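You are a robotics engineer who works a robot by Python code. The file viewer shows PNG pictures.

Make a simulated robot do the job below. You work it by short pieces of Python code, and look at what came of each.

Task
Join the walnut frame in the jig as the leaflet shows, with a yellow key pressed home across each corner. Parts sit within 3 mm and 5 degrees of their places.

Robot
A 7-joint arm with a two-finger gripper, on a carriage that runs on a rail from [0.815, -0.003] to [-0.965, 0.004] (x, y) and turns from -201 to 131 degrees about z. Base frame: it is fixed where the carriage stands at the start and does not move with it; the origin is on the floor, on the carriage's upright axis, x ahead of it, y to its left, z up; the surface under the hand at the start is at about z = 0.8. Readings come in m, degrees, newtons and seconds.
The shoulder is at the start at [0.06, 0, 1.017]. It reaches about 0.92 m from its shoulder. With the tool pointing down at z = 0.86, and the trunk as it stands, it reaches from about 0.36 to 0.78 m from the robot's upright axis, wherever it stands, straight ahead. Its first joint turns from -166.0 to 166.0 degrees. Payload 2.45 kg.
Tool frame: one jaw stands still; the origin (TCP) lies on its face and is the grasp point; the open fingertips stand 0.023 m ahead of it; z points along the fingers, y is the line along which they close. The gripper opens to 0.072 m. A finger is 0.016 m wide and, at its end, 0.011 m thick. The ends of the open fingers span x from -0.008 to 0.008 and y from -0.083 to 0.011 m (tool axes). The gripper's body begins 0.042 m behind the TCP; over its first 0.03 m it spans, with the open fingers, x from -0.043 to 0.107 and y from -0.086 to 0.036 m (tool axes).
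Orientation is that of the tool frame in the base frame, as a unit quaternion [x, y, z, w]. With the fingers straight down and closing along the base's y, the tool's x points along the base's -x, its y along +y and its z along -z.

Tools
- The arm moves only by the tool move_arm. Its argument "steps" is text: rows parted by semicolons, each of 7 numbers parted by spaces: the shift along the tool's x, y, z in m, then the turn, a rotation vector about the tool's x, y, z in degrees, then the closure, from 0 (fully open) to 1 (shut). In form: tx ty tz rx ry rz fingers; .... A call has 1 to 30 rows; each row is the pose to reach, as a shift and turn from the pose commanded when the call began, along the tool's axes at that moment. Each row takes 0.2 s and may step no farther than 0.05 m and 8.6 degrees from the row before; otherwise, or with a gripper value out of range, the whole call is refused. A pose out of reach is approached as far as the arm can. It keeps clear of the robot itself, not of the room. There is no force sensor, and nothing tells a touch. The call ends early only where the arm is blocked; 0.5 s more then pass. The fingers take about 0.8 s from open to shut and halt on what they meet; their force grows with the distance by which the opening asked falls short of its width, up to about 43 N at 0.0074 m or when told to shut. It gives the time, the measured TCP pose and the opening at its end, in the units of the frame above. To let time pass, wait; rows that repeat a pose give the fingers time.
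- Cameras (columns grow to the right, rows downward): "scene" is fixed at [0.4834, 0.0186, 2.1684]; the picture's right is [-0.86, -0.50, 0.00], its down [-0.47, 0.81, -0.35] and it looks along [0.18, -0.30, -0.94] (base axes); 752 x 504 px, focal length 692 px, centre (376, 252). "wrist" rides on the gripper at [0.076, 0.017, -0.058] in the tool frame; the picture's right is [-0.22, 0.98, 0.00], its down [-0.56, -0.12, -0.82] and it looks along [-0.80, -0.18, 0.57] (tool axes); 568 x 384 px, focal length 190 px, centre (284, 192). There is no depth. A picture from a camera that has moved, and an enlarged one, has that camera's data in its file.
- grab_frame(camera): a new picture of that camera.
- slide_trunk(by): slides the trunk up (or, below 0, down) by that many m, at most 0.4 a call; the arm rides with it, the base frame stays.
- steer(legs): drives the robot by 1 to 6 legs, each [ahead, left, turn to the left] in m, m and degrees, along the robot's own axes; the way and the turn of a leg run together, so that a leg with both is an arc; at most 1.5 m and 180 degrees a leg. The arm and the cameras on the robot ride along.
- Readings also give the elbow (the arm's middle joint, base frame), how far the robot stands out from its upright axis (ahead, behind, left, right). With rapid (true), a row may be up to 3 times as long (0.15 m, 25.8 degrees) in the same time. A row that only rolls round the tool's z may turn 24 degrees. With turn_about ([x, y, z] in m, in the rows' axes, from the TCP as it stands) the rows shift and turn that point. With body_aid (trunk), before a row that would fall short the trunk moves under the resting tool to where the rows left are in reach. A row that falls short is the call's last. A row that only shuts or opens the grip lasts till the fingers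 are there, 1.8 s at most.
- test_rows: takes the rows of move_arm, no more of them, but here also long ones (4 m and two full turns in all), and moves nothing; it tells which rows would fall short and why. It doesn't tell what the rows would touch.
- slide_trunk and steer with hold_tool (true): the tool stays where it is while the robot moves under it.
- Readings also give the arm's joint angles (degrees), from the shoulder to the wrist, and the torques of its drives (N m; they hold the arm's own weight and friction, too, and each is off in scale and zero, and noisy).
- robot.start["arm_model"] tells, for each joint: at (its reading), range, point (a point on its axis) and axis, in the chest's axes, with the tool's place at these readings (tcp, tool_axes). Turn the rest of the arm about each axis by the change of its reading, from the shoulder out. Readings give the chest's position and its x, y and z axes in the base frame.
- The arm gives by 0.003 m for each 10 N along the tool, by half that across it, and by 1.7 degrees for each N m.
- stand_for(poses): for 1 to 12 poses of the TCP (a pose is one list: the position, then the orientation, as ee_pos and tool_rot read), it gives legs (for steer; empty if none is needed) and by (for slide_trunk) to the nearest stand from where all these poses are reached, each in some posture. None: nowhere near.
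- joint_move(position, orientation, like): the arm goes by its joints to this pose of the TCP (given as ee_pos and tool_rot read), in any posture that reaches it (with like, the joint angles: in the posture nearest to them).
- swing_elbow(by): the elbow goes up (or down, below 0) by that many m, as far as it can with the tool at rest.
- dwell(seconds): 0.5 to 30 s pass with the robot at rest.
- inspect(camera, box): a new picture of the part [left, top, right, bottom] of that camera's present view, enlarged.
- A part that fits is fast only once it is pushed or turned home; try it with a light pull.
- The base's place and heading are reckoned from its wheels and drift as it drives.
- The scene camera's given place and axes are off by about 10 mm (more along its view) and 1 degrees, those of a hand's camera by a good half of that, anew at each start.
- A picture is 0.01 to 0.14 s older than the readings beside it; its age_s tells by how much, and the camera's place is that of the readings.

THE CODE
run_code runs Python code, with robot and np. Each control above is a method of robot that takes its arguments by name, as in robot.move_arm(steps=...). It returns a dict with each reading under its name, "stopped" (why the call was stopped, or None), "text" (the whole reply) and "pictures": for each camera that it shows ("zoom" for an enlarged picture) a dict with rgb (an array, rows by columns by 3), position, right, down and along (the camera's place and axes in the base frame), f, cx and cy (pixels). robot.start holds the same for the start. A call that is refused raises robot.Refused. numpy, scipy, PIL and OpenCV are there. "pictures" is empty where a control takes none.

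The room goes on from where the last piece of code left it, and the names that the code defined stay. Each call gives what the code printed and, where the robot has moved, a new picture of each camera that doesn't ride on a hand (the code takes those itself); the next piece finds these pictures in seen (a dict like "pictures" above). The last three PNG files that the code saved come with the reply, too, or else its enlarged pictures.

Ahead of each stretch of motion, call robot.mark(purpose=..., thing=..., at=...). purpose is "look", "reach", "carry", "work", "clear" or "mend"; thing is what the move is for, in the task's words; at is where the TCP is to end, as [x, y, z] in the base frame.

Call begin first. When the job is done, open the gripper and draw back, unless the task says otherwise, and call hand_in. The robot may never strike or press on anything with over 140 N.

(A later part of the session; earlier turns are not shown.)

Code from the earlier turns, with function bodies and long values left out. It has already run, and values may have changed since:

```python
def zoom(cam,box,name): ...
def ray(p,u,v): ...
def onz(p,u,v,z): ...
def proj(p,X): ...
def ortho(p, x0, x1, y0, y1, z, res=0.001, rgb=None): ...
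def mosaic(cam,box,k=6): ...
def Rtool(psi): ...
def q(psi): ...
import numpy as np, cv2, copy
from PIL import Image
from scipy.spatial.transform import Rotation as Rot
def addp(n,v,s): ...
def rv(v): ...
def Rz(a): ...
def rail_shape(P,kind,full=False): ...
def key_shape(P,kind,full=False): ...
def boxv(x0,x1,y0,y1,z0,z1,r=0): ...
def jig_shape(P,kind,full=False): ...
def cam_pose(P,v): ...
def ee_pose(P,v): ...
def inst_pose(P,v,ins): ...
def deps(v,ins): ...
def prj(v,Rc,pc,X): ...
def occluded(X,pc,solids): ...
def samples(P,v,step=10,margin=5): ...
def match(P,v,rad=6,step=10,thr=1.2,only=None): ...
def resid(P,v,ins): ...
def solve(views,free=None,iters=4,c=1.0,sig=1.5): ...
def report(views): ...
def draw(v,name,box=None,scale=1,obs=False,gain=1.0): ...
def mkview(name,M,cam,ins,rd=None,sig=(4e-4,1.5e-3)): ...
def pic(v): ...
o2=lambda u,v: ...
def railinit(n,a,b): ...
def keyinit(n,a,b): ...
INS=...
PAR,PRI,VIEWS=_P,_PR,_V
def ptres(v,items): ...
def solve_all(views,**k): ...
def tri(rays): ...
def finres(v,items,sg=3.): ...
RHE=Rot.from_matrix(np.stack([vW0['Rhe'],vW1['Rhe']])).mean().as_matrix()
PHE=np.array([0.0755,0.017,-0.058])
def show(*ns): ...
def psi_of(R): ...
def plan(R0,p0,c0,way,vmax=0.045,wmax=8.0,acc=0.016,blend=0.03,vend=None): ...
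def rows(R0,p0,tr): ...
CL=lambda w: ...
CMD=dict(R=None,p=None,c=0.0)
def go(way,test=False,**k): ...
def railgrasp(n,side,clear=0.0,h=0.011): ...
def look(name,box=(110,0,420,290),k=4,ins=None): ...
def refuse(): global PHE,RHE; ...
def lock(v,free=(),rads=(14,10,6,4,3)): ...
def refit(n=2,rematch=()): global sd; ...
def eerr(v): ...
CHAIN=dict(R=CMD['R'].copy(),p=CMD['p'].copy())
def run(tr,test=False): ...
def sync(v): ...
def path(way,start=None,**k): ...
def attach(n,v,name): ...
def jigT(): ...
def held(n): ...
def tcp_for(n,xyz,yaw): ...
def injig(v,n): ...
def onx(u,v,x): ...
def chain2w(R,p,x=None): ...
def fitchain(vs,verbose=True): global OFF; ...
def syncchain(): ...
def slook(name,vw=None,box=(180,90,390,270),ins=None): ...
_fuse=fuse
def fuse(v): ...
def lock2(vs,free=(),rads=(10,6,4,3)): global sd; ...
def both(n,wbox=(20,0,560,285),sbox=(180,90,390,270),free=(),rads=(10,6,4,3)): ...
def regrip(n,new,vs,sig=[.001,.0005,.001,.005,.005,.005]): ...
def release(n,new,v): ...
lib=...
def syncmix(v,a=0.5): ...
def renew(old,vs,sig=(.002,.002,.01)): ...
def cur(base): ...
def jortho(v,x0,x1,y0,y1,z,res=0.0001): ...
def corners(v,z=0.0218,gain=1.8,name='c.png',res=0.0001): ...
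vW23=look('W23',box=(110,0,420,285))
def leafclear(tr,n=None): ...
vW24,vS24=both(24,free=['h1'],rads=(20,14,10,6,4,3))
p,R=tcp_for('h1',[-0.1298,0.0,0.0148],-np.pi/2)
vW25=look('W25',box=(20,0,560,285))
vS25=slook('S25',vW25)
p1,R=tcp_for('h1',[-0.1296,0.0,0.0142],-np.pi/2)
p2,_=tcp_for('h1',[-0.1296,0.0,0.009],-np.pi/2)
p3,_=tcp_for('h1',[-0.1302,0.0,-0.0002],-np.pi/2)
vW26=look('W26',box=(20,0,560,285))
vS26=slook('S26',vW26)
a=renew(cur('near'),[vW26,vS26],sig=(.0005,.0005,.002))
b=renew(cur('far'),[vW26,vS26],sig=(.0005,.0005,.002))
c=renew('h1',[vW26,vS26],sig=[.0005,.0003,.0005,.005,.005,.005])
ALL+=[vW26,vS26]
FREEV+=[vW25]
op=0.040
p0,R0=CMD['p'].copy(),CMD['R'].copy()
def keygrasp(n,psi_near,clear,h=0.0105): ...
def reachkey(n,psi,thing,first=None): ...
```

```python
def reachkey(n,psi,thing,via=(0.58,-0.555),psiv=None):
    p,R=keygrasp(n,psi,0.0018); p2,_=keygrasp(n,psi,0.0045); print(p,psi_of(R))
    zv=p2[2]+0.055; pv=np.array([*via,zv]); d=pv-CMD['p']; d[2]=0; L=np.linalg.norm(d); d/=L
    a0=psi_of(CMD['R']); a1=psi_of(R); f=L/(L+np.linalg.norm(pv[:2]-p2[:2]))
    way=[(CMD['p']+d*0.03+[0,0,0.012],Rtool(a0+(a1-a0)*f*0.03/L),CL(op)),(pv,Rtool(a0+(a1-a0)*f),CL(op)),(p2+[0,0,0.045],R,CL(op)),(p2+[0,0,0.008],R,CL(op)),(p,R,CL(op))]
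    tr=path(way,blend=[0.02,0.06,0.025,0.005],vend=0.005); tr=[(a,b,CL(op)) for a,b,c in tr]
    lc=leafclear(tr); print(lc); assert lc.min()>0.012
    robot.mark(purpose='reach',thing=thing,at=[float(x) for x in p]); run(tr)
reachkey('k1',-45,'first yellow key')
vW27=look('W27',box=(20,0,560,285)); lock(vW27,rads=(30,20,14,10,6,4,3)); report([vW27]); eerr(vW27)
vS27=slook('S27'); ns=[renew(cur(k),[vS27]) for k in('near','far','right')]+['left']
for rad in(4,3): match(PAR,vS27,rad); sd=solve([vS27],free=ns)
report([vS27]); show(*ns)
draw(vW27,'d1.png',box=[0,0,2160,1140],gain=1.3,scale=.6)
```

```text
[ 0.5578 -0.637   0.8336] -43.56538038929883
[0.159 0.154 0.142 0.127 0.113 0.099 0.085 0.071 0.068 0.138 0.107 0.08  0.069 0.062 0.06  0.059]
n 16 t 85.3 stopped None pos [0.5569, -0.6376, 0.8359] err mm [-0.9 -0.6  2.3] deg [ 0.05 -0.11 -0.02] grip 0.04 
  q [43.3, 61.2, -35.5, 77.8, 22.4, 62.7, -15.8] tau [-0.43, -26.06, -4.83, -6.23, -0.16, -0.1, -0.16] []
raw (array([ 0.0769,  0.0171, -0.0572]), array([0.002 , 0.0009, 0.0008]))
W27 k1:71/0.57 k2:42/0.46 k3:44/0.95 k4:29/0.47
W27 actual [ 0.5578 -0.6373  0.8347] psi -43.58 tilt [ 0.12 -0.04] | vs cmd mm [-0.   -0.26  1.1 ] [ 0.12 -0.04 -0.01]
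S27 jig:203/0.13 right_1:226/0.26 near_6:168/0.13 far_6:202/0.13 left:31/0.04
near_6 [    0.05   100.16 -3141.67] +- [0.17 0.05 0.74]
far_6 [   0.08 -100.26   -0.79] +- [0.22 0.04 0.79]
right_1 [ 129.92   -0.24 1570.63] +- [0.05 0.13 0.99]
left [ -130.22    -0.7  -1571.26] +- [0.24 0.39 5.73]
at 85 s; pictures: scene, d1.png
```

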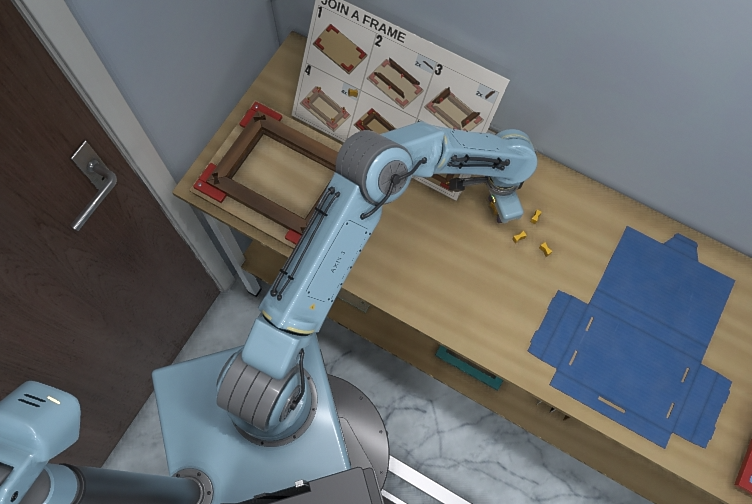

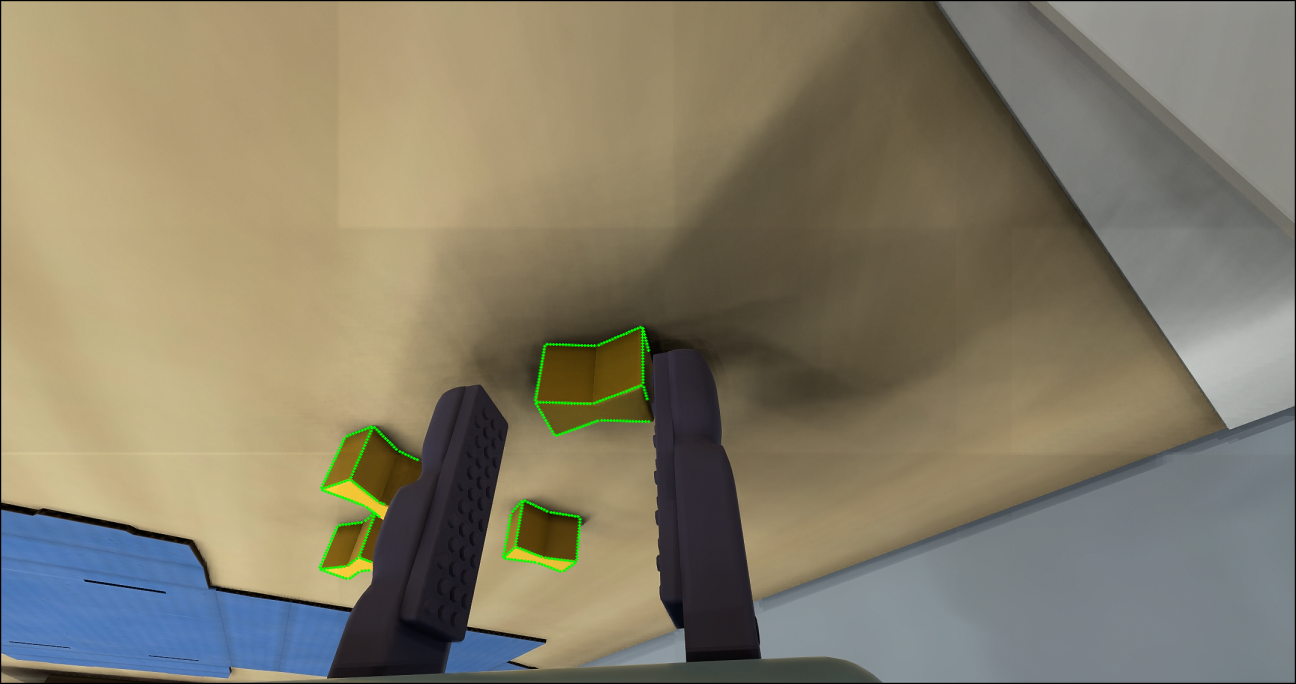

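```python
lib=lib.replace("[(i,i+6) for i in(0,1,3,4)]","[(i,i+6) for i in(0,1,2,3,4,5)]"); exec(lib)
vW27=look('W27',box=(140,110,330,260),k=6); lock(vW27,rads=(30,20,14,10,6,4,3))
ALL+=[vW27,vS27]; refit(3,[vW27]); report([vW27]); show('key','k1','k2','k3','k4'); eerr(vW27)
box=[600,130,960,460]
a=draw(vW27,None,box=box,gain=2.4,scale=2.2,obs=True); b=cv2.resize(np.clip(vW27['rgb'][box[1]:box[3],box[0]:box[2]]*2.6,0,255).astype('u1'),None,fx=2.2,fy=2.2,interpolation=cv2.INTER_CUBIC)
Image.fromarray(np.hstack([a,b])).save('d1.png')
```

```text
raw (array([ 0.0769,  0.0171, -0.0572]), array([0.002 , 0.0009, 0.0008]))
W27 k1:125/0.35 k2:76/0.53 k3:85/0.85 k4:58/0.26
key [24.55 12.19  5.73 19.38] +- [0.05 0.06 0.08 0.05]
k1 [ 547.61 -627.27 -769.31] +- [0.21 0.21 3.16]
k2 [ 462.9  -651.56 1582.08] +- [0.25 0.25 4.86]
k3 [ 473.34 -591.69 1037.65] +- [0.23 0.23 4.35]
k4 [ 413.62 -594.1  -461.98] +- [0.26 0.26 4.03]
W27 actual [ 0.5578 -0.6372  0.8348] psi -43.62 tilt [ 0.17 -0.03] | vs cmd mm [ 0.03 -0.16  1.18] [ 0.17 -0.03 -0.06]
at 85 s; pictures: d1.png
```

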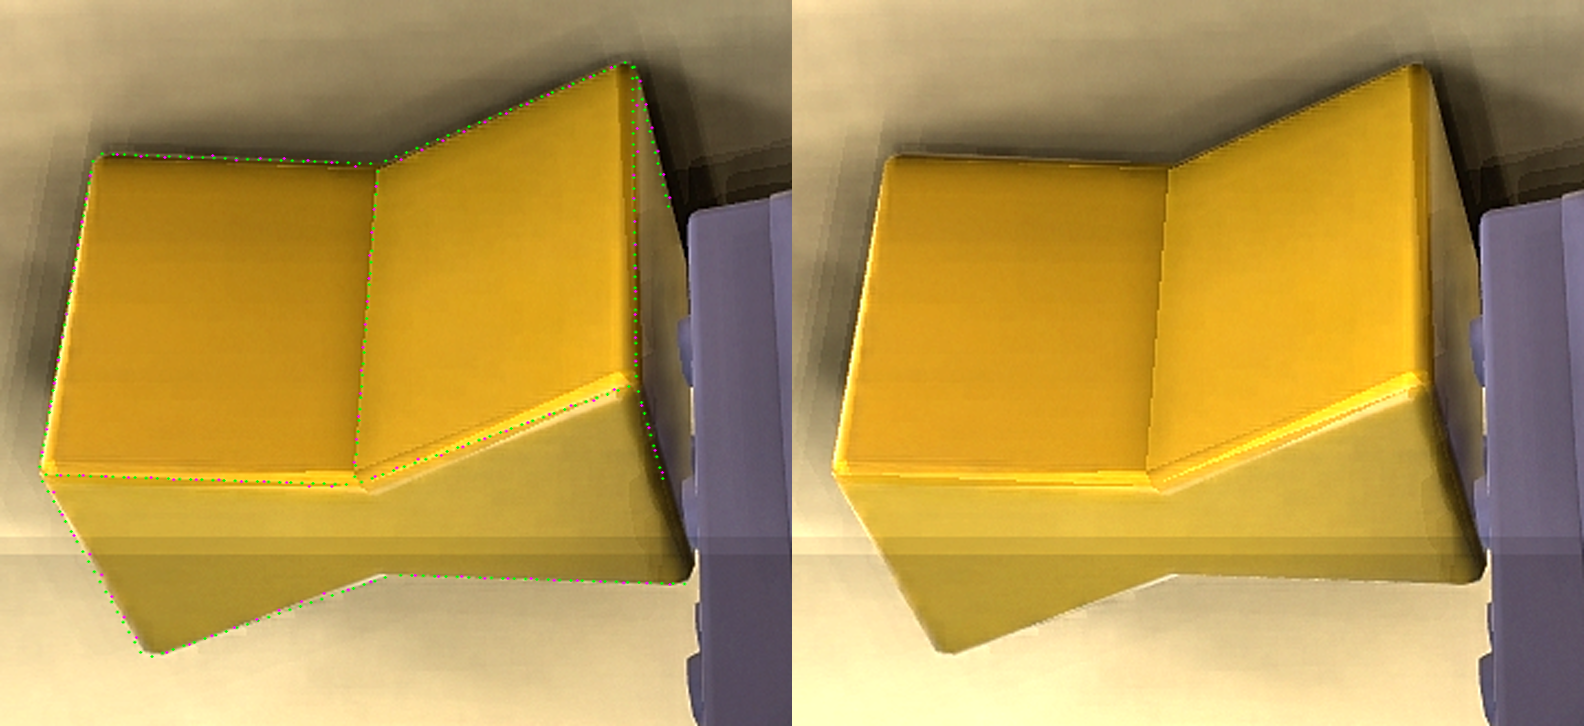

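```python
def closekey(n,v,idx,hn):
    R,p=inst_pose(PAR,v,INS[n]); Re,pe=ee_pose(PAR,v); print('key in tool',(Re.T@(p-pe)*1000).round(2))
    FREEV.append(v); syncmix(v,0.6)
    p,R=keygrasp(n,psi_of(CMD['R']),0.0008)
    run([(p,R,CL(op)),(p,R,1.0)])
    Rk,_=inst_pose(PAR,v,INS[n]); INS.pop(n)
    Rh=np.round(R.T@Rk); addp(hn,[0,-0.0118,0.0335,0,0,0],[.001,.001,.001,.015,.015,.015]); INS[hn]=('key',hn,'tool',Rh)
    w=look('W%d'%idx,box=(140,110,330,260),k=6); w['skip']=[hn]; lock(w,rads=(20,14,10,6,4)); w['skip']=[]
    lock(w,free=[hn],rads=(20,14,10,6,4,3)); report([w]); eerr(w); print(PAR[hn]*1000)
    draw(w,'d1.png',box=[400,80,1100,520],gain=2.0,scale=1.6); return w
vW28=closekey('k1',vW27,28,'g1')
```

```text
key in tool [  0.04 -14.15  34.72]
n 2 t 86.2 stopped None pos [0.5563, -0.6375, 0.8332] err mm [-0.7 -1.1 -0.4] deg [ 0.04 -0.11 -0.02] grip 0.0234 
  q [43.2, 61.4, -35.6, 77.8, 22.6, 62.7, -15.4] tau [-0.52, -26.41, -4.99, -6.36, -0.25, 0.01, -0.24] []
raw (array([ 0.0766,  0.0175, -0.0594]), array([-0.0007, -0.0004, -0.0007]))
W28 k2:27/0.81 k3:112/0.82 k4:74/0.50 g1:100/0.39
W28 actual [ 0.5577 -0.637   0.8337] psi -44.11 tilt [ 0.09 -0.07] | vs cmd mm [ 0.7  -0.68  0.16] [ 0.09 -0.07 -0.03]
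[  0.0011 -11.9327  33.4084 -10.7782   0.238    0.7564]
at 86 s; pictures: scene, d1.png
```

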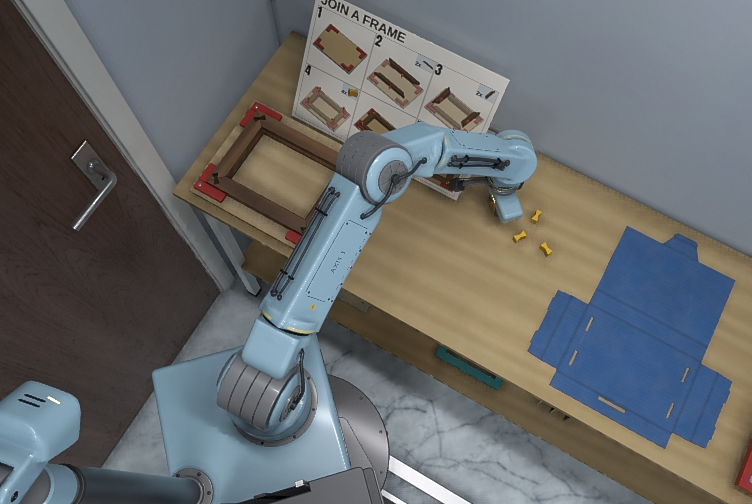

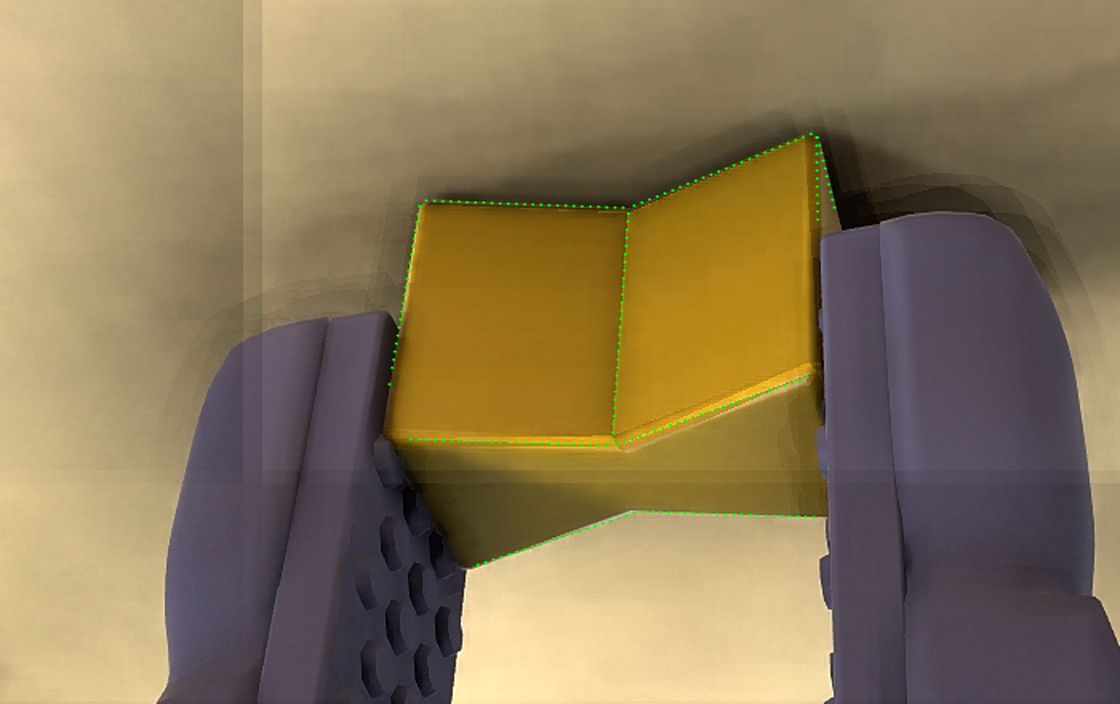

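```python
ALL.append(vW28)
CORN={'FL':('far',-1,'left',1),'NL':('near',1,'left',-1),'FR':('far',1,'right',-1),'NR':('near',-1,'right',1)}
def half(n,s):
    k=INS[n][0]; V=rail_shape(PAR,k); o=0 if s==1 else 14; a=PAR[n]; X=V[o+1:o+5]@Rz(a[2]).T+[a[0],a[1],0]
    return (X[0]+X[3])[:2]/2,(X[1]+X[2])[:2]/2   # mouth centre, back centre
def pocket(c,verbose=True):
    l,sl,s,ss=CORN[c]; m1,b1=half(cur(l),sl); m2,b2=half(cur(s),ss)
    ax=(b1-m1)-(b2-m2); ax/=np.linalg.norm(ax); lat=np.array([-ax[1],ax[0]]); cen=(m1+m2)/2
    if verbose: print(c,'centre',(cen*1000).round(2),'axis %.2f'%np.degrees(np.arctan2(ax[1],ax[0])),'gap %.2f shear %.2f'%((m1-m2)@ax*1000-.4,(m1-m2)@lat*1000))
    return cen,np.arctan2(ax[1],ax[0]),(m1-m2)@lat
for c in CORN: pocket(c)
def keytcp(hn,c,z,psi,dl=0,da=0):
    cen,a,sh=pocket(c,False); best=None
    for k in(0,1):
        p,R=tcp_for(hn,[*cen,z],a+k*np.pi); e=abs((psi_of(R)-psi+180)%360-180)
        if best is None or e<best[0]: best=(e,p,R)
    _,p,R=best; return p+R@[dl,da,0],R
def carrykey(hn,c,psi,thing,via=(0.58,-0.555)):
    fitchain(FREEV,False); syncchain()
    pf,R=keytcp(hn,c,0.0125,psi); p,_=keytcp(hn,c,0.0275,psi); print(p,psi_of(R)); zc=PAR['zt'][0]+0.034+0.017+0.0335
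    pv=np.array([*via,zc]); L1=np.linalg.norm(pv[:2]-CMD['p'][:2]); L2=np.linalg.norm(pv[:2]-p[:2]); a0=psi_of(CMD['R']); a1=psi_of(R)
    way=[(np.array([*CMD['p'][:2],zc-0.01]),CMD['R'],1.),(pv,Rtool(a0+(a1-a0)*L1/(L1+L2)),1.),(np.array([*p[:2],zc]),R,1.),(p,R,1.)]
    tr=path(way,blend=[0.018,0.06,0.012],vmax=0.038,wmax=7.8,acc=0.008,vend=0.004); lc=leafclear(tr,hn); print(lc); assert lc.min()>0.012
    robot.mark(purpose='carry',thing=thing,at=[float(x) for x in pf]); run(tr)
carrykey('g1','FL',-45,'first yellow key')
vW29=look('W29',box=(20,0,560,285)); draw(vW29,'d1.png',box=[0,0,2160,1140],gain=1.6,scale=.7)
```

```text
FL centre [-114.62  -84.98] axis -45.04 gap 0.24 shear 0.63
NL centre [-114.6    84.29] axis 44.98 gap 1.11 shear 0.45
FR centre [114.54 -84.84] axis -135.03 gap 0.29 shear 0.21
NR centre [114.53  84.5 ] axis 134.99 gap 0.54 shear -0.34
[ 0.8722 -0.5572  0.8729] -45.18864876388639
[0.061 0.068 0.082 0.112 0.146 0.057 0.06  0.059 0.059 0.059 0.058 0.058 0.058 0.058 0.058 0.055 0.052 0.051]
n 18 t 90.3 stopped None pos [0.8724, -0.5567, 0.8713] err mm [ 0.2  0.5 -1.6] deg [-0.03  0.09  0.11] grip 0.0234 
  q [4.3, 50.1, -39.9, 99.5, 27.4, 54.6, 12.2] tau [-0.05, -22.34, -4.48, -5.5, -0.01, -0.1, -0.3] []
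raw (array([ 0.0754,  0.0178, -0.0575]), array([-0.0006,  0.0004,  0.0006]))
at 90 s; pictures: scene, d1.png
```

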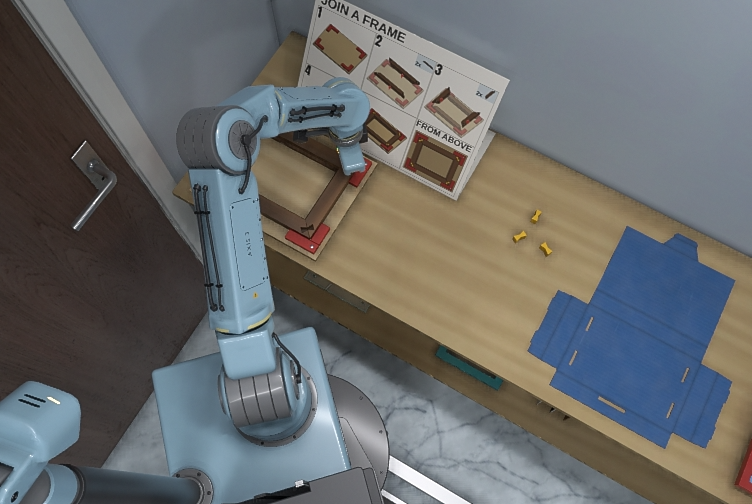

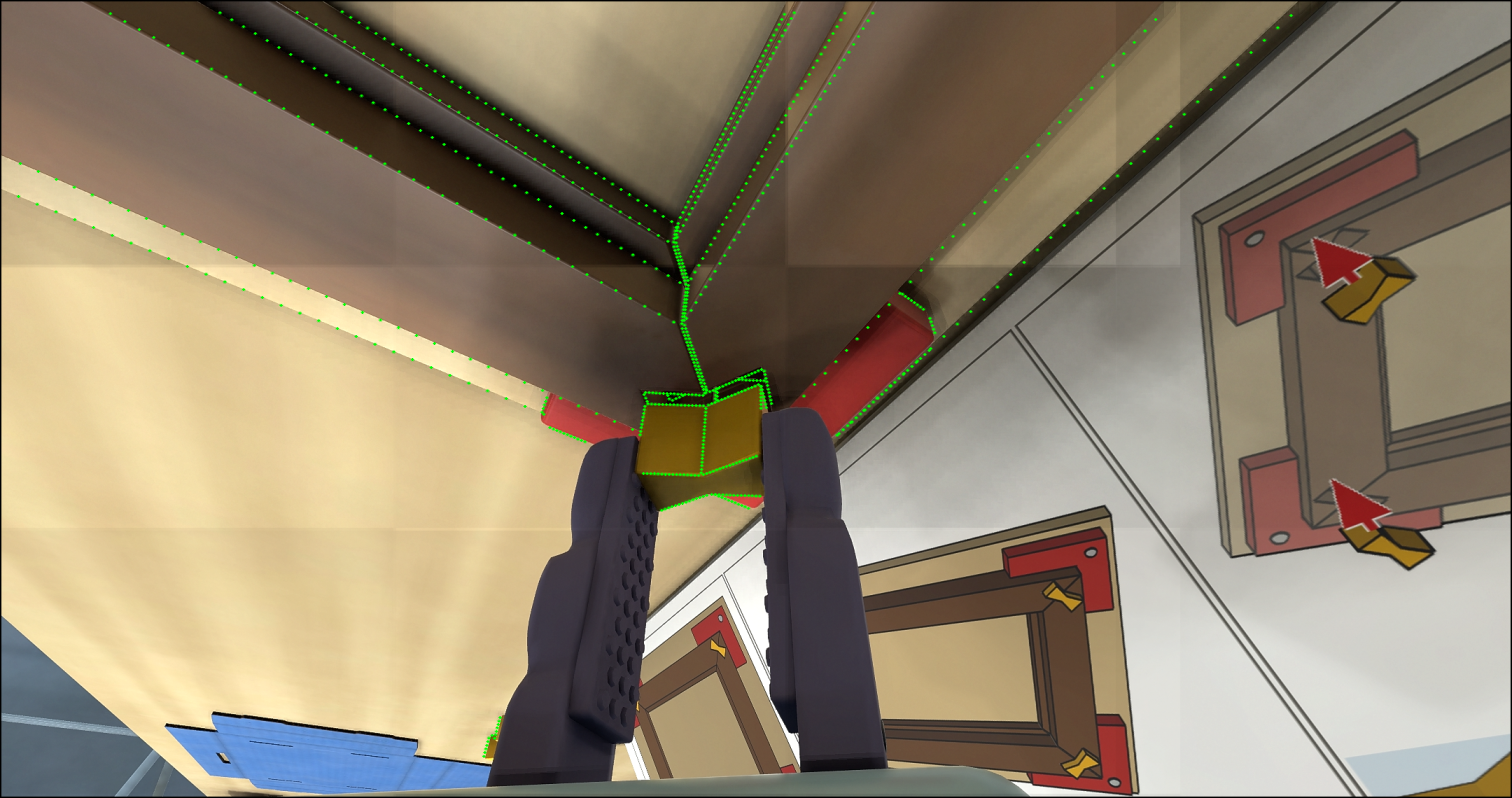

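```python
def closeup(name,vw,box=(215,90,310,215)):
    M=mosaic('wrist',list(box),k=6)
    g=(np.clip(M['rgb']/255.,0,1)**0.8*255*1.5).clip(0,255).astype('u1'); M2=dict(M,rgb=g)
    v=mkview(name,M2,'wrist',vw['ins']); v.update(een=vw['name'],Re=vw['Re'],pe=vw['pe'],Rhe=RHE,phe=PHE); VIEWS.pop(name)
    v['sm']=cv2.GaussianBlur(g.astype('f4'),(0,0),1.0); vw.setdefault('twins',[]).append(v); return v
def fuse(v):
    _fuse(v)
    for t in v.get('twins',[]):
        t['Re'],t['pe']=v['Re'],v['pe']
        if t['cam']=='wrist': t['Rhe'],t['phe']=RHE,PHE
def keyoff(v,hn,c):
    Rj,pj=jigT(); R,p=inst_pose(PAR,v,[i for i in v['ins'] if i[1]==hn][0]); R=Rj.T@R; p=Rj.T@(p-pj); cen,a,sh=pocket(c)
    Re,_=ee_pose(PAR,v); Rt=Rj.T@Re; d=np.array([*(p[:2]-cen),0]); y=np.arctan2(R[1,0],R[0,0])
    print(hn,'offset along tool x %.2f, y %.2f mm; bottom z %.2f; yaw %.2f; tilt'%(d@Rt[:,0]*1e3,d@Rt[:,1]*1e3,p[2]*1e3,(np.degrees(y-a)+90)%180-90),np.degrees(Rot.from_matrix(Rz(-y)@R).as_rotvec())[:2].round(2))
def keylook(idx,hn,c,vw=None,first=True,newrails=True):
    vw=vw or look('W%d'%idx,box=(20,0,560,285)); vs=slook('S%d'%idx,vw); vc=closeup('C%d'%idx,vw); V=[vw,vs,vc]
    fr=[renew(cur(k),V,sig=(.0004,.0004,.002)) for k in CORN[c][::2]] if newrails else []
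    h=renew(cur(hn),V,sig=[.0003,.0002,.0003,.006,.006,.006])
    lock2(V[:2],[],(24,16,10,6) if first else (10,6)); lock2(V,fr+[h],(6,4,3,3)); report(V); show(*fr,h); eerr(vw); keyoff(vw,h,c)
    a=draw(vc,None,box=[0,120,570,640],scale=1.4,obs=True); b=cv2.resize(vc['rgb'][120:640,0:570],None,fx=1.4,fy=1.4,interpolation=cv2.INTER_CUBIC)
    Image.fromarray(np.hstack([a,b])).save('d1.png'); return V
V29=keylook(29,'g1','FL',vW29)
```

```text
W29 jig:98/0.22 k3:1/1.42 k4:3/1.22 left_1:223/0.41 far_7:216/0.45 g1_1:60/0.34
S29 jig:145/0.14 left_1:159/0.18 near_6:92/0.15 far_7:136/0.10
C29 jig:16/0.08 left_1:108/0.61 far_7:78/0.48 g1_1:101/0.36
far_7 [   0.27 -100.28   -0.13] +- [0.07 0.06 0.65]
left_1 [ -130.17    -0.55 -1571.37] +- [0.04 0.06 0.56]
g1_1 [  0.24 -11.8   33.24  -8.41   2.01  -0.38] +- [0.11 0.05 0.13 3.69 2.9  3.72]
W29 actual [ 0.8733 -0.557   0.8716] psi -45.20 tilt [0.23 0.66] | vs cmd mm [ 1.07  0.26 -1.31] [-0.19  0.22 -0.01]
FL centre [-114.51  -84.95] axis -45.02 gap 0.48 shear 0.56
g1_1 offset along tool x 0.92, y 0.63 mm; bottom z 26.35; yaw 0.04; tilt [-0.19  0.15]
at 90 s; pictures: d1.png
```

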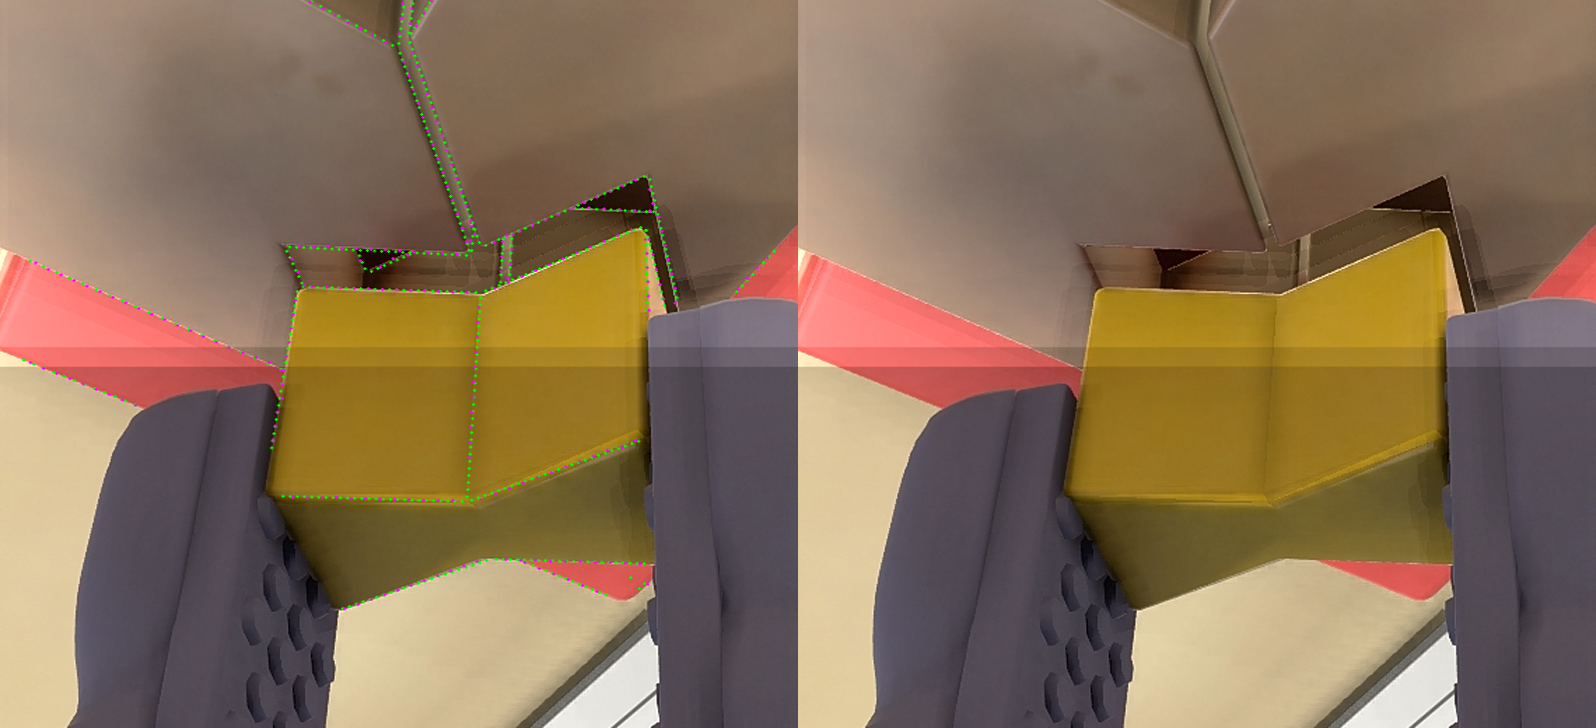

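```python
ALL+=V29; FREEV.append(V29[0]); fitchain(FREEV,False); syncmix(V29[0],0.6)
p,R=keytcp(cur('g1'),'FL',0.0232,-45)
run(path([(p,R,1.)],vmax=0.0015,acc=0.0012,vend=0.0007))
V30=keylook(30,'g1','FL',first=False,newrails=False)
```

```text
n 5 t 91.3 stopped None pos [0.8709, -0.5582, 0.8698] err mm [-1.2 -1.   1.3] deg [0.14 0.11 0.16] grip 0.0234 
  q [4.6, 50.3, -39.7, 99.5, 27.6, 54.4, 12.0] tau [-1.19, -21.78, -4.41, -5.43, -0.09, 0.08, -0.2] []
raw (array([ 0.0763,  0.0165, -0.0574]), array([0.    , 0.0009, 0.0016]))
W30 jig:99/0.24 k3:2/1.07 k4:2/0.81 far_7:214/0.46 left_1:226/0.42 g1_2:57/0.27
S30 jig:145/0.13 near_6:91/0.15 far_7:135/0.10 left_1:157/0.17
C30 jig:17/0.04 far_7:76/0.51 left_1:110/0.81 g1_2:100/0.30
g1_2 [  0.32 -11.78  33.17  -7.42   1.86  -0.83] +- [0.11 0.05 0.12 3.62 2.87 3.67]
W30 actual [ 0.8721 -0.5577  0.8692] psi -45.23 tilt [0.25 0.66] | vs cmd mm [ 0.05 -0.51  0.75] [-0.01  0.24  0.01]
FL centre [-114.51  -84.95] axis -45.02 gap 0.48 shear 0.56
g1_2 offset along tool x -0.35, y 0.34 mm; bottom z 24.06; yaw 0.04; tilt [-0.18  0.21]
at 91 s; pictures: scene, d1.png
```

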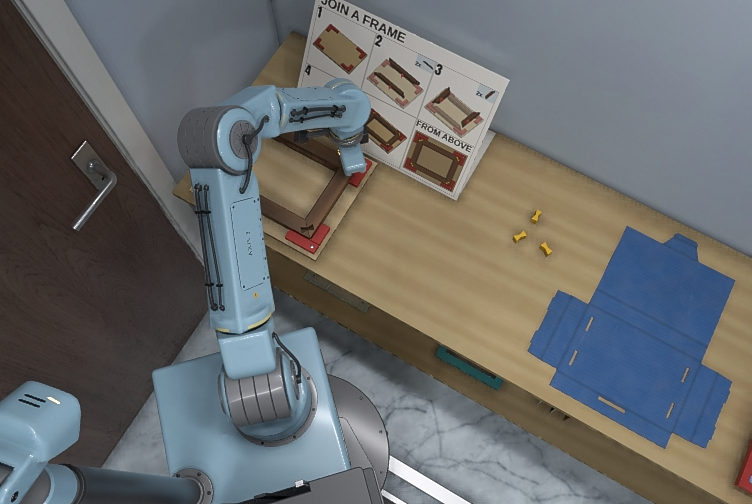

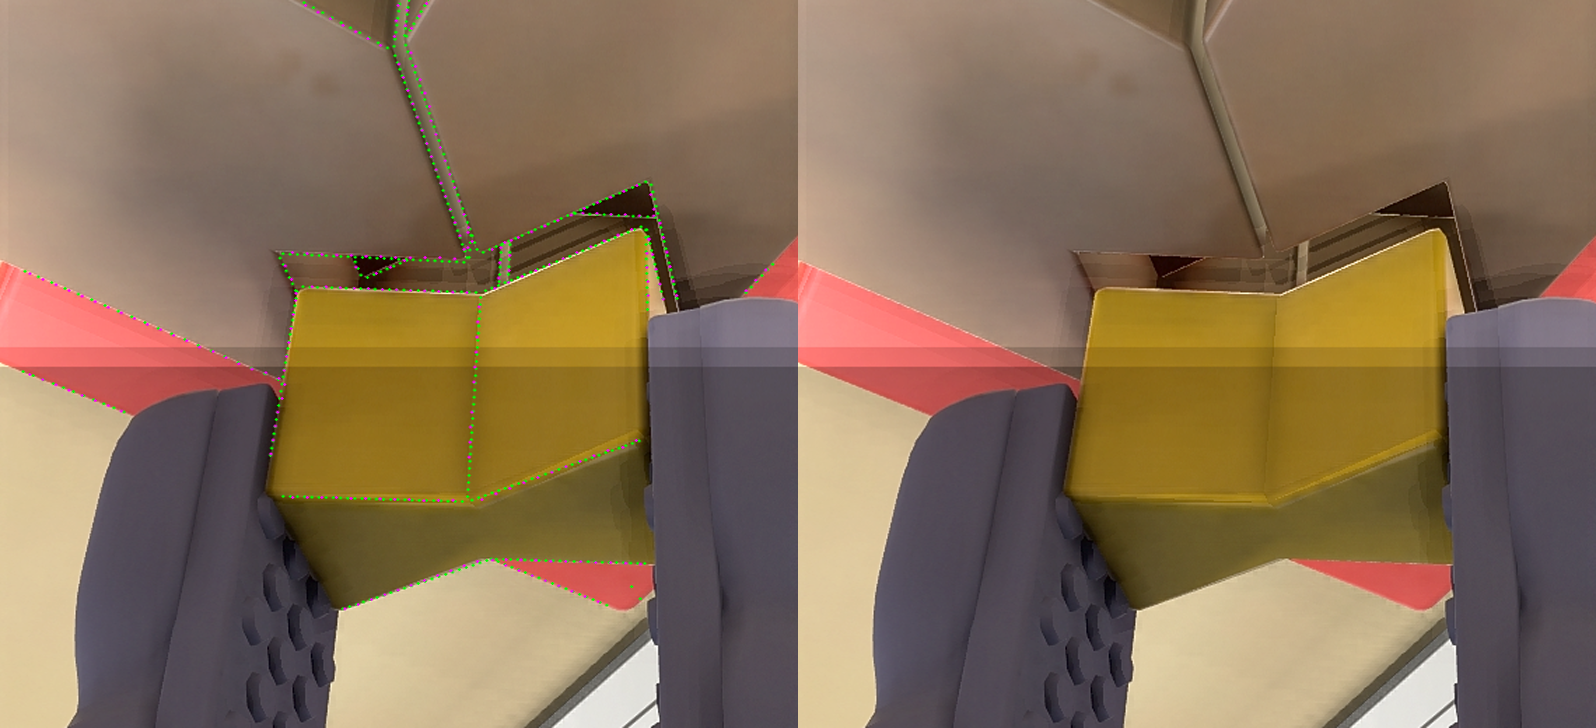

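```python
ALL+=V30; sync(V30[0])
p1,R=keytcp(cur('g1'),'FL',0.0233,-45,dl=0.0001); p2,_=keytcp(cur('g1'),'FL',0.0185,-45,dl=0.0001)
run([(p1,R,1.)]+path([(p2,R,1.)],start=(p1,R,1.),vmax=0.0015,acc=0.0012))
V31=keylook(31,'g1','FL',first=False)
```

```text
n 6 t 92.7 stopped None pos [0.8714, -0.5574, 0.8632] err mm [-0.6 -0.3 -0.5] deg [ 0.09 -0.24  0.03] grip 0.0234 
  q [4.9, 50.6, -39.1, 99.8, 28.5, 53.5, 11.7] tau [0.05, -22.09, -4.43, -6.12, -0.14, 0.11, -0.27] []
raw (array([ 0.0759,  0.0173, -0.0586]), array([-0.0023,  0.0002,  0.0008]))
W31 jig:99/0.22 k4:1/0.60 far_8:213/0.46 left_2:222/0.38 g1_3:46/0.31
S31 jig:140/0.14 near_6:90/0.18 far_8:130/0.15 left_2:158/0.19
C31 jig:17/0.10 far_8:75/0.63 left_2:103/0.86 g1_3:71/0.35
far_8 [   0.22 -100.27   -0.23] +- [0.07 0.06 0.69]
left_2 [ -130.15    -0.42 -1571.25] +- [0.04 0.06 0.55]
g1_3 [  0.37 -11.76  33.12  -7.27   2.67   0.7 ] +- [0.14 0.06 0.12 3.85 4.23 3.95]
W31 actual [ 0.8722 -0.5572  0.8641] psi -45.30 tilt [0.24 0.23] | vs cmd mm [ 0.17 -0.12  0.43] [ 0.01 -0.15 -0.04]
FL centre [-114.52  -84.88] axis -45.02 gap 0.50 shear 0.43
g1_3 offset along tool x 0.21, y 0.33 mm; bottom z 18.96; yaw -0.12; tilt [ 0.16 -0.09]
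at 93 s; pictures: scene, d1.png
```

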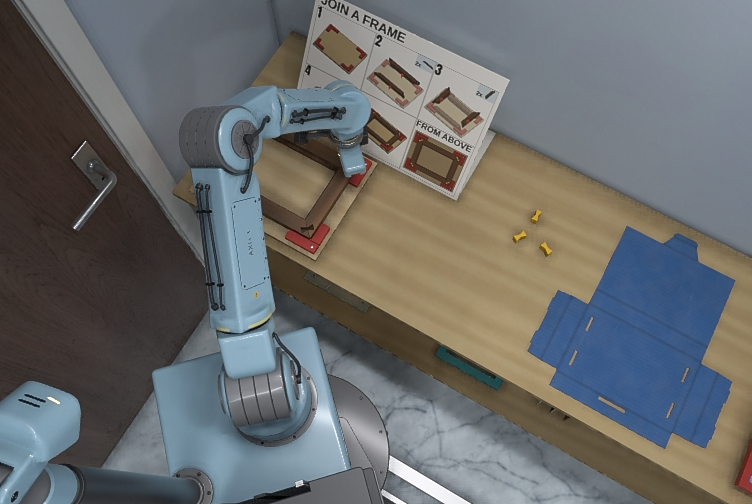

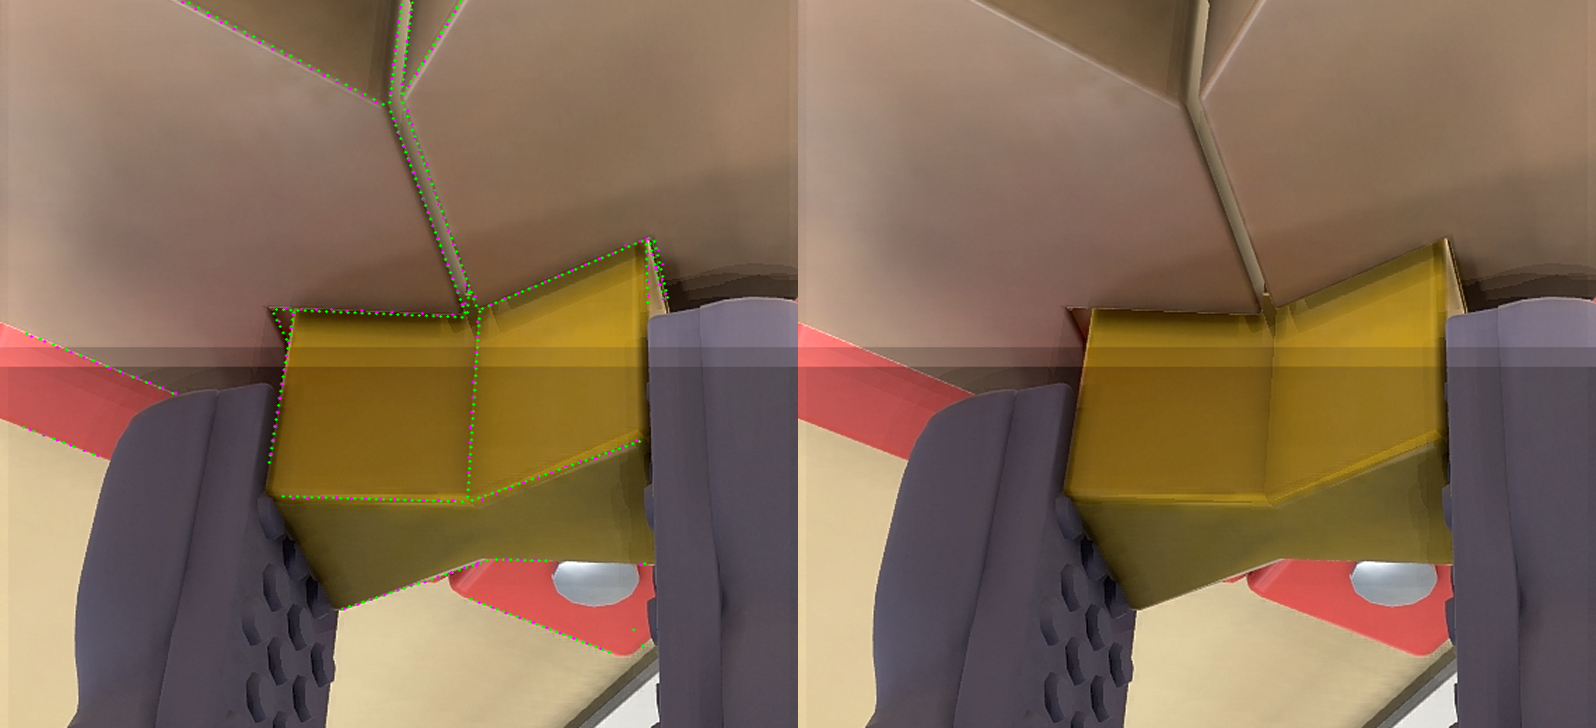

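```python
ALL+=V31; sync(V31[0])
p2,R=keytcp(cur('g1'),'FL',0.0128,-45,dl=0.0002,da=0.0001)
robot.mark(purpose='work',thing='first yellow key',at=[float(x) for x in p2])
run(path([(p2,R,1.)],vmax=0.0025,acc=0.002))
V32=keylook(32,'g1','FL',first=False)
```

```text
n 4 t 93.8 stopped None pos [0.8727, -0.5578, 0.8573] err mm [ 0.6 -0.8 -0.6] deg [ 0.02 -0.31 -0.05] grip 0.0234 
  q [5.1, 51.1, -38.7, 100.0, 29.4, 52.6, 11.6] tau [-0.28, -21.57, -4.32, -5.65, -0.16, 0.22, -0.13] []
raw (array([ 0.0767,  0.0157, -0.0589]), array([-0.0007,  0.0007, -0.0005]))
W32 jig:98/0.19 far_9:221/0.38 left_3:214/0.39 g1_4:34/0.38
S32 jig:141/0.14 near_6:88/0.18 far_9:121/0.26 left_3:157/0.20
C32 jig:25/0.18 far_9:94/0.47 left_3:114/0.53 g1_4:60/0.47
far_9 [  0.5  -99.88  -2.48] +- [0.07 0.06 0.64]
left_3 [ -129.68    -0.22 -1566.94] +- [0.04 0.06 0.51]
g1_4 [  0.3  -11.8   33.18  -8.9    3.62   1.38] +- [0.2  0.1  0.17 4.36 4.29 4.34]
W32 actual [ 0.8731 -0.5561  0.8579] psi -45.36 tilt [0.25 0.24] | vs cmd mm [ 0.92  0.94 -0.04] [ 0.06 -0.17 -0.19]
FL centre [-113.94  -84.42] axis -44.96 gap -0.13 shear 0.34
g1_4 offset along tool x 0.86, y -0.01 mm; bottom z 12.68; yaw -0.29; tilt [ 0.21 -0.17]
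at 94 s; pictures: scene, d1.png
```

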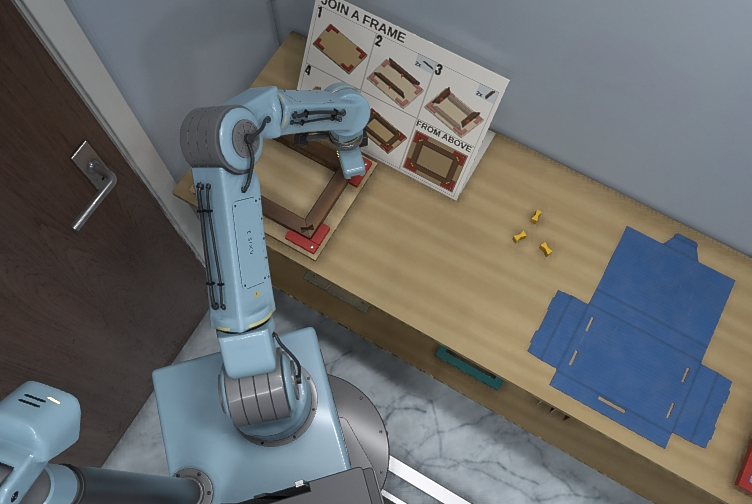

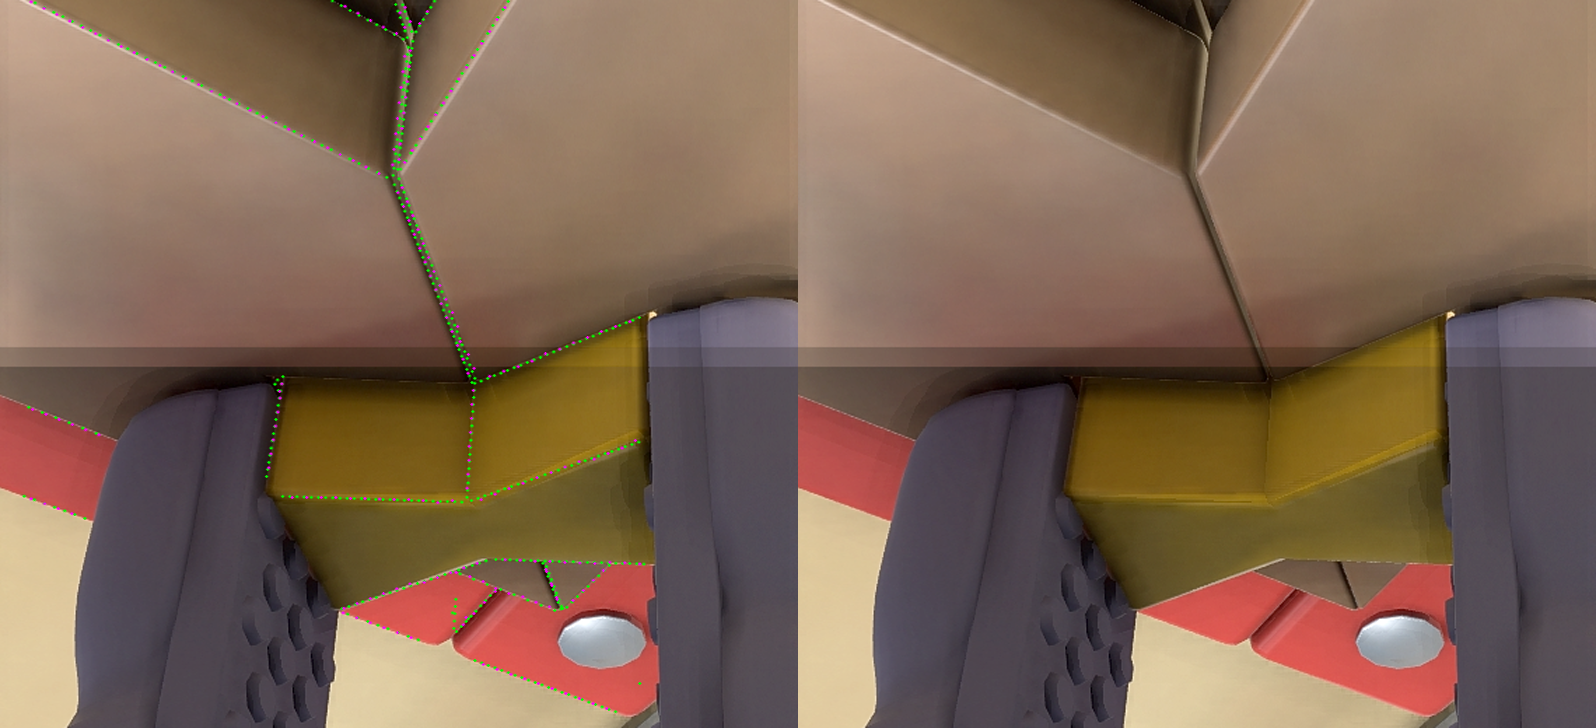

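```python
ALL+=V32
def dropkey(v,hn,kn,c):
    Rj,pj=jigT(); R,p=inst_pose(PAR,v,INS[hn]); R=Rj.T@R; p=Rj.T@(p-pj); INS.pop(hn)
    addp(kn,[*p,0,0,np.arctan2(R[1,0],R[0,0])],[.001,.001,.004,.03,.03,.03]); INS[kn]=('key',kn,'board6')
    p0,R0=CMD['p'].copy(),CMD['R'].copy(); y=R0[:,1]; z=np.array([0,0,1.]); o=CL(0.034)
    pa,_=chain2w(CHAIN['R'],CHAIN['p'])[::-1]
    top=p0+z*0.0145-y*0.0118
    robot.mark(purpose='work',thing='yellow key, to press it home',at=[float(x) for x in top-z*0.009])
    run([(p0,R0,o),(p0+y*.0015+z*.003,R0,o),(p0+y*.0015+z*.011,R0,o),(p0+y*.0005+z*.0155,R0,o),(p0-y*.006+z*.0155,R0,1.),(top,R0,1.),(top,R0,1.)])
def keyseat(idx,kn,c,zs=np.arange(0.006,0.0145,0.001)):
    vw=look('W%d'%idx,box=(20,0,560,285)); vs=slook('S%d'%idx,vw); vc=closeup('C%d'%idx,vw); V=[vw,vs,vc]
    fr=[renew(cur(k),V,sig=(.0004,.0004,.002)) for k in CORN[c][::2]]; k=renew(cur(kn),V,sig=[.001,.001,.004,.03,.03,.03])
    for v in V: v['skip']=[k]
    lock2(V[:2],[],(24,16,10,6)); lock2(V[:2],fr,(4,3))
    for v in V: v['skip']=[]
    best=[]
    for z in zs:
        PAR[k][2]=z; match(PAR,vc,6,only=[k]); o=vc['obs'].get(k); best.append(o['w'].sum() if o else 0)
    PAR[k][2]=zs[int(np.argmax(best))]; PRI[k][0][2]=PAR[k][2]
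    lock2(V,fr+[k],(8,6,4,3,3)); report(V); show(*fr,k); eerr(vw); keyoff(vw,k,c)
    Rj,pj=jigT(); Re,pe=ee_pose(PAR,vw); print('fingertips z in jig %.2f'%((pe[2]-.023-pj[2])*1e3),'key in tool',(Re.T@(inst_pose(PAR,vw,INS[k])[1]-pe)*1e3).round(2))
    a=draw(vc,None,box=[0,120,570,640],scale=1.4,obs=True); b=cv2.resize(vc['rgb'][120:640,0:570],None,fx=1.4,fy=1.4,interpolation=cv2.INTER_CUBIC)
    Image.fromarray(np.hstack([a,b])).save('d1.png'); return V
dropkey(V32[0],cur('g1'),'kFL','FL')
V33=keyseat(33,'kFL','FL')
```

```text
n 7 t 95.6 stopped None pos [0.8629, -0.5483, 0.8724] err mm [-0.9  0.4 -0.1] deg [ 0.02 -0.31 -0.05] grip 0.0 
  q [4.9, 48.7, -39.4, 102.2, 28.2, 52.7, 11.0] tau [-0.29, -21.69, -4.88, -5.84, -0.28, 0.18, -0.17] []
raw (array([ 0.077 ,  0.0179, -0.0589]), array([-0.0001,  0.001 ,  0.0007]))
W33 jig:114/0.23 k2:13/0.34 k3:17/0.37 k4:7/0.10 far_10:199/0.49 left_4:215/0.31 kFL_1:41/0.21
S33 jig:136/0.14 near_6:90/0.20 far_10:118/0.32 left_4:155/0.24
C33 jig:36/0.26 far_10:34/0.45 left_4:72/0.36 kFL_1:36/0.58
far_10 [ -0.18 -99.87  -2.35] +- [0.06 0.06 0.78]
left_4 [ -129.73    -0.06 -1566.59] +- [0.04 0.06 0.54]
kFL_1 [-113.56  -83.56    9.24  -11.83    2.07 -779.54] +- [ 0.35  0.34  0.27 21.03  7.26  5.57]
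W33 actual [ 0.864  -0.5481  0.8728] psi -45.28 tilt [0.2  0.08] | vs cmd mm [0.19 0.59 0.26] [ 0.02 -0.33 -0.11]
FL centre [-114.3   -84.34] axis -44.95 gap -0.48 shear -0.25
kFL_1 offset along tool x 1.07, y -0.03 mm; bottom z 9.24; yaw 0.28; tilt [-0.68  0.12]
fingertips z in jig 37.67 key in tool [ 1.05 -0.1  51.43]
at 96 s; pictures: scene, d1.png
```

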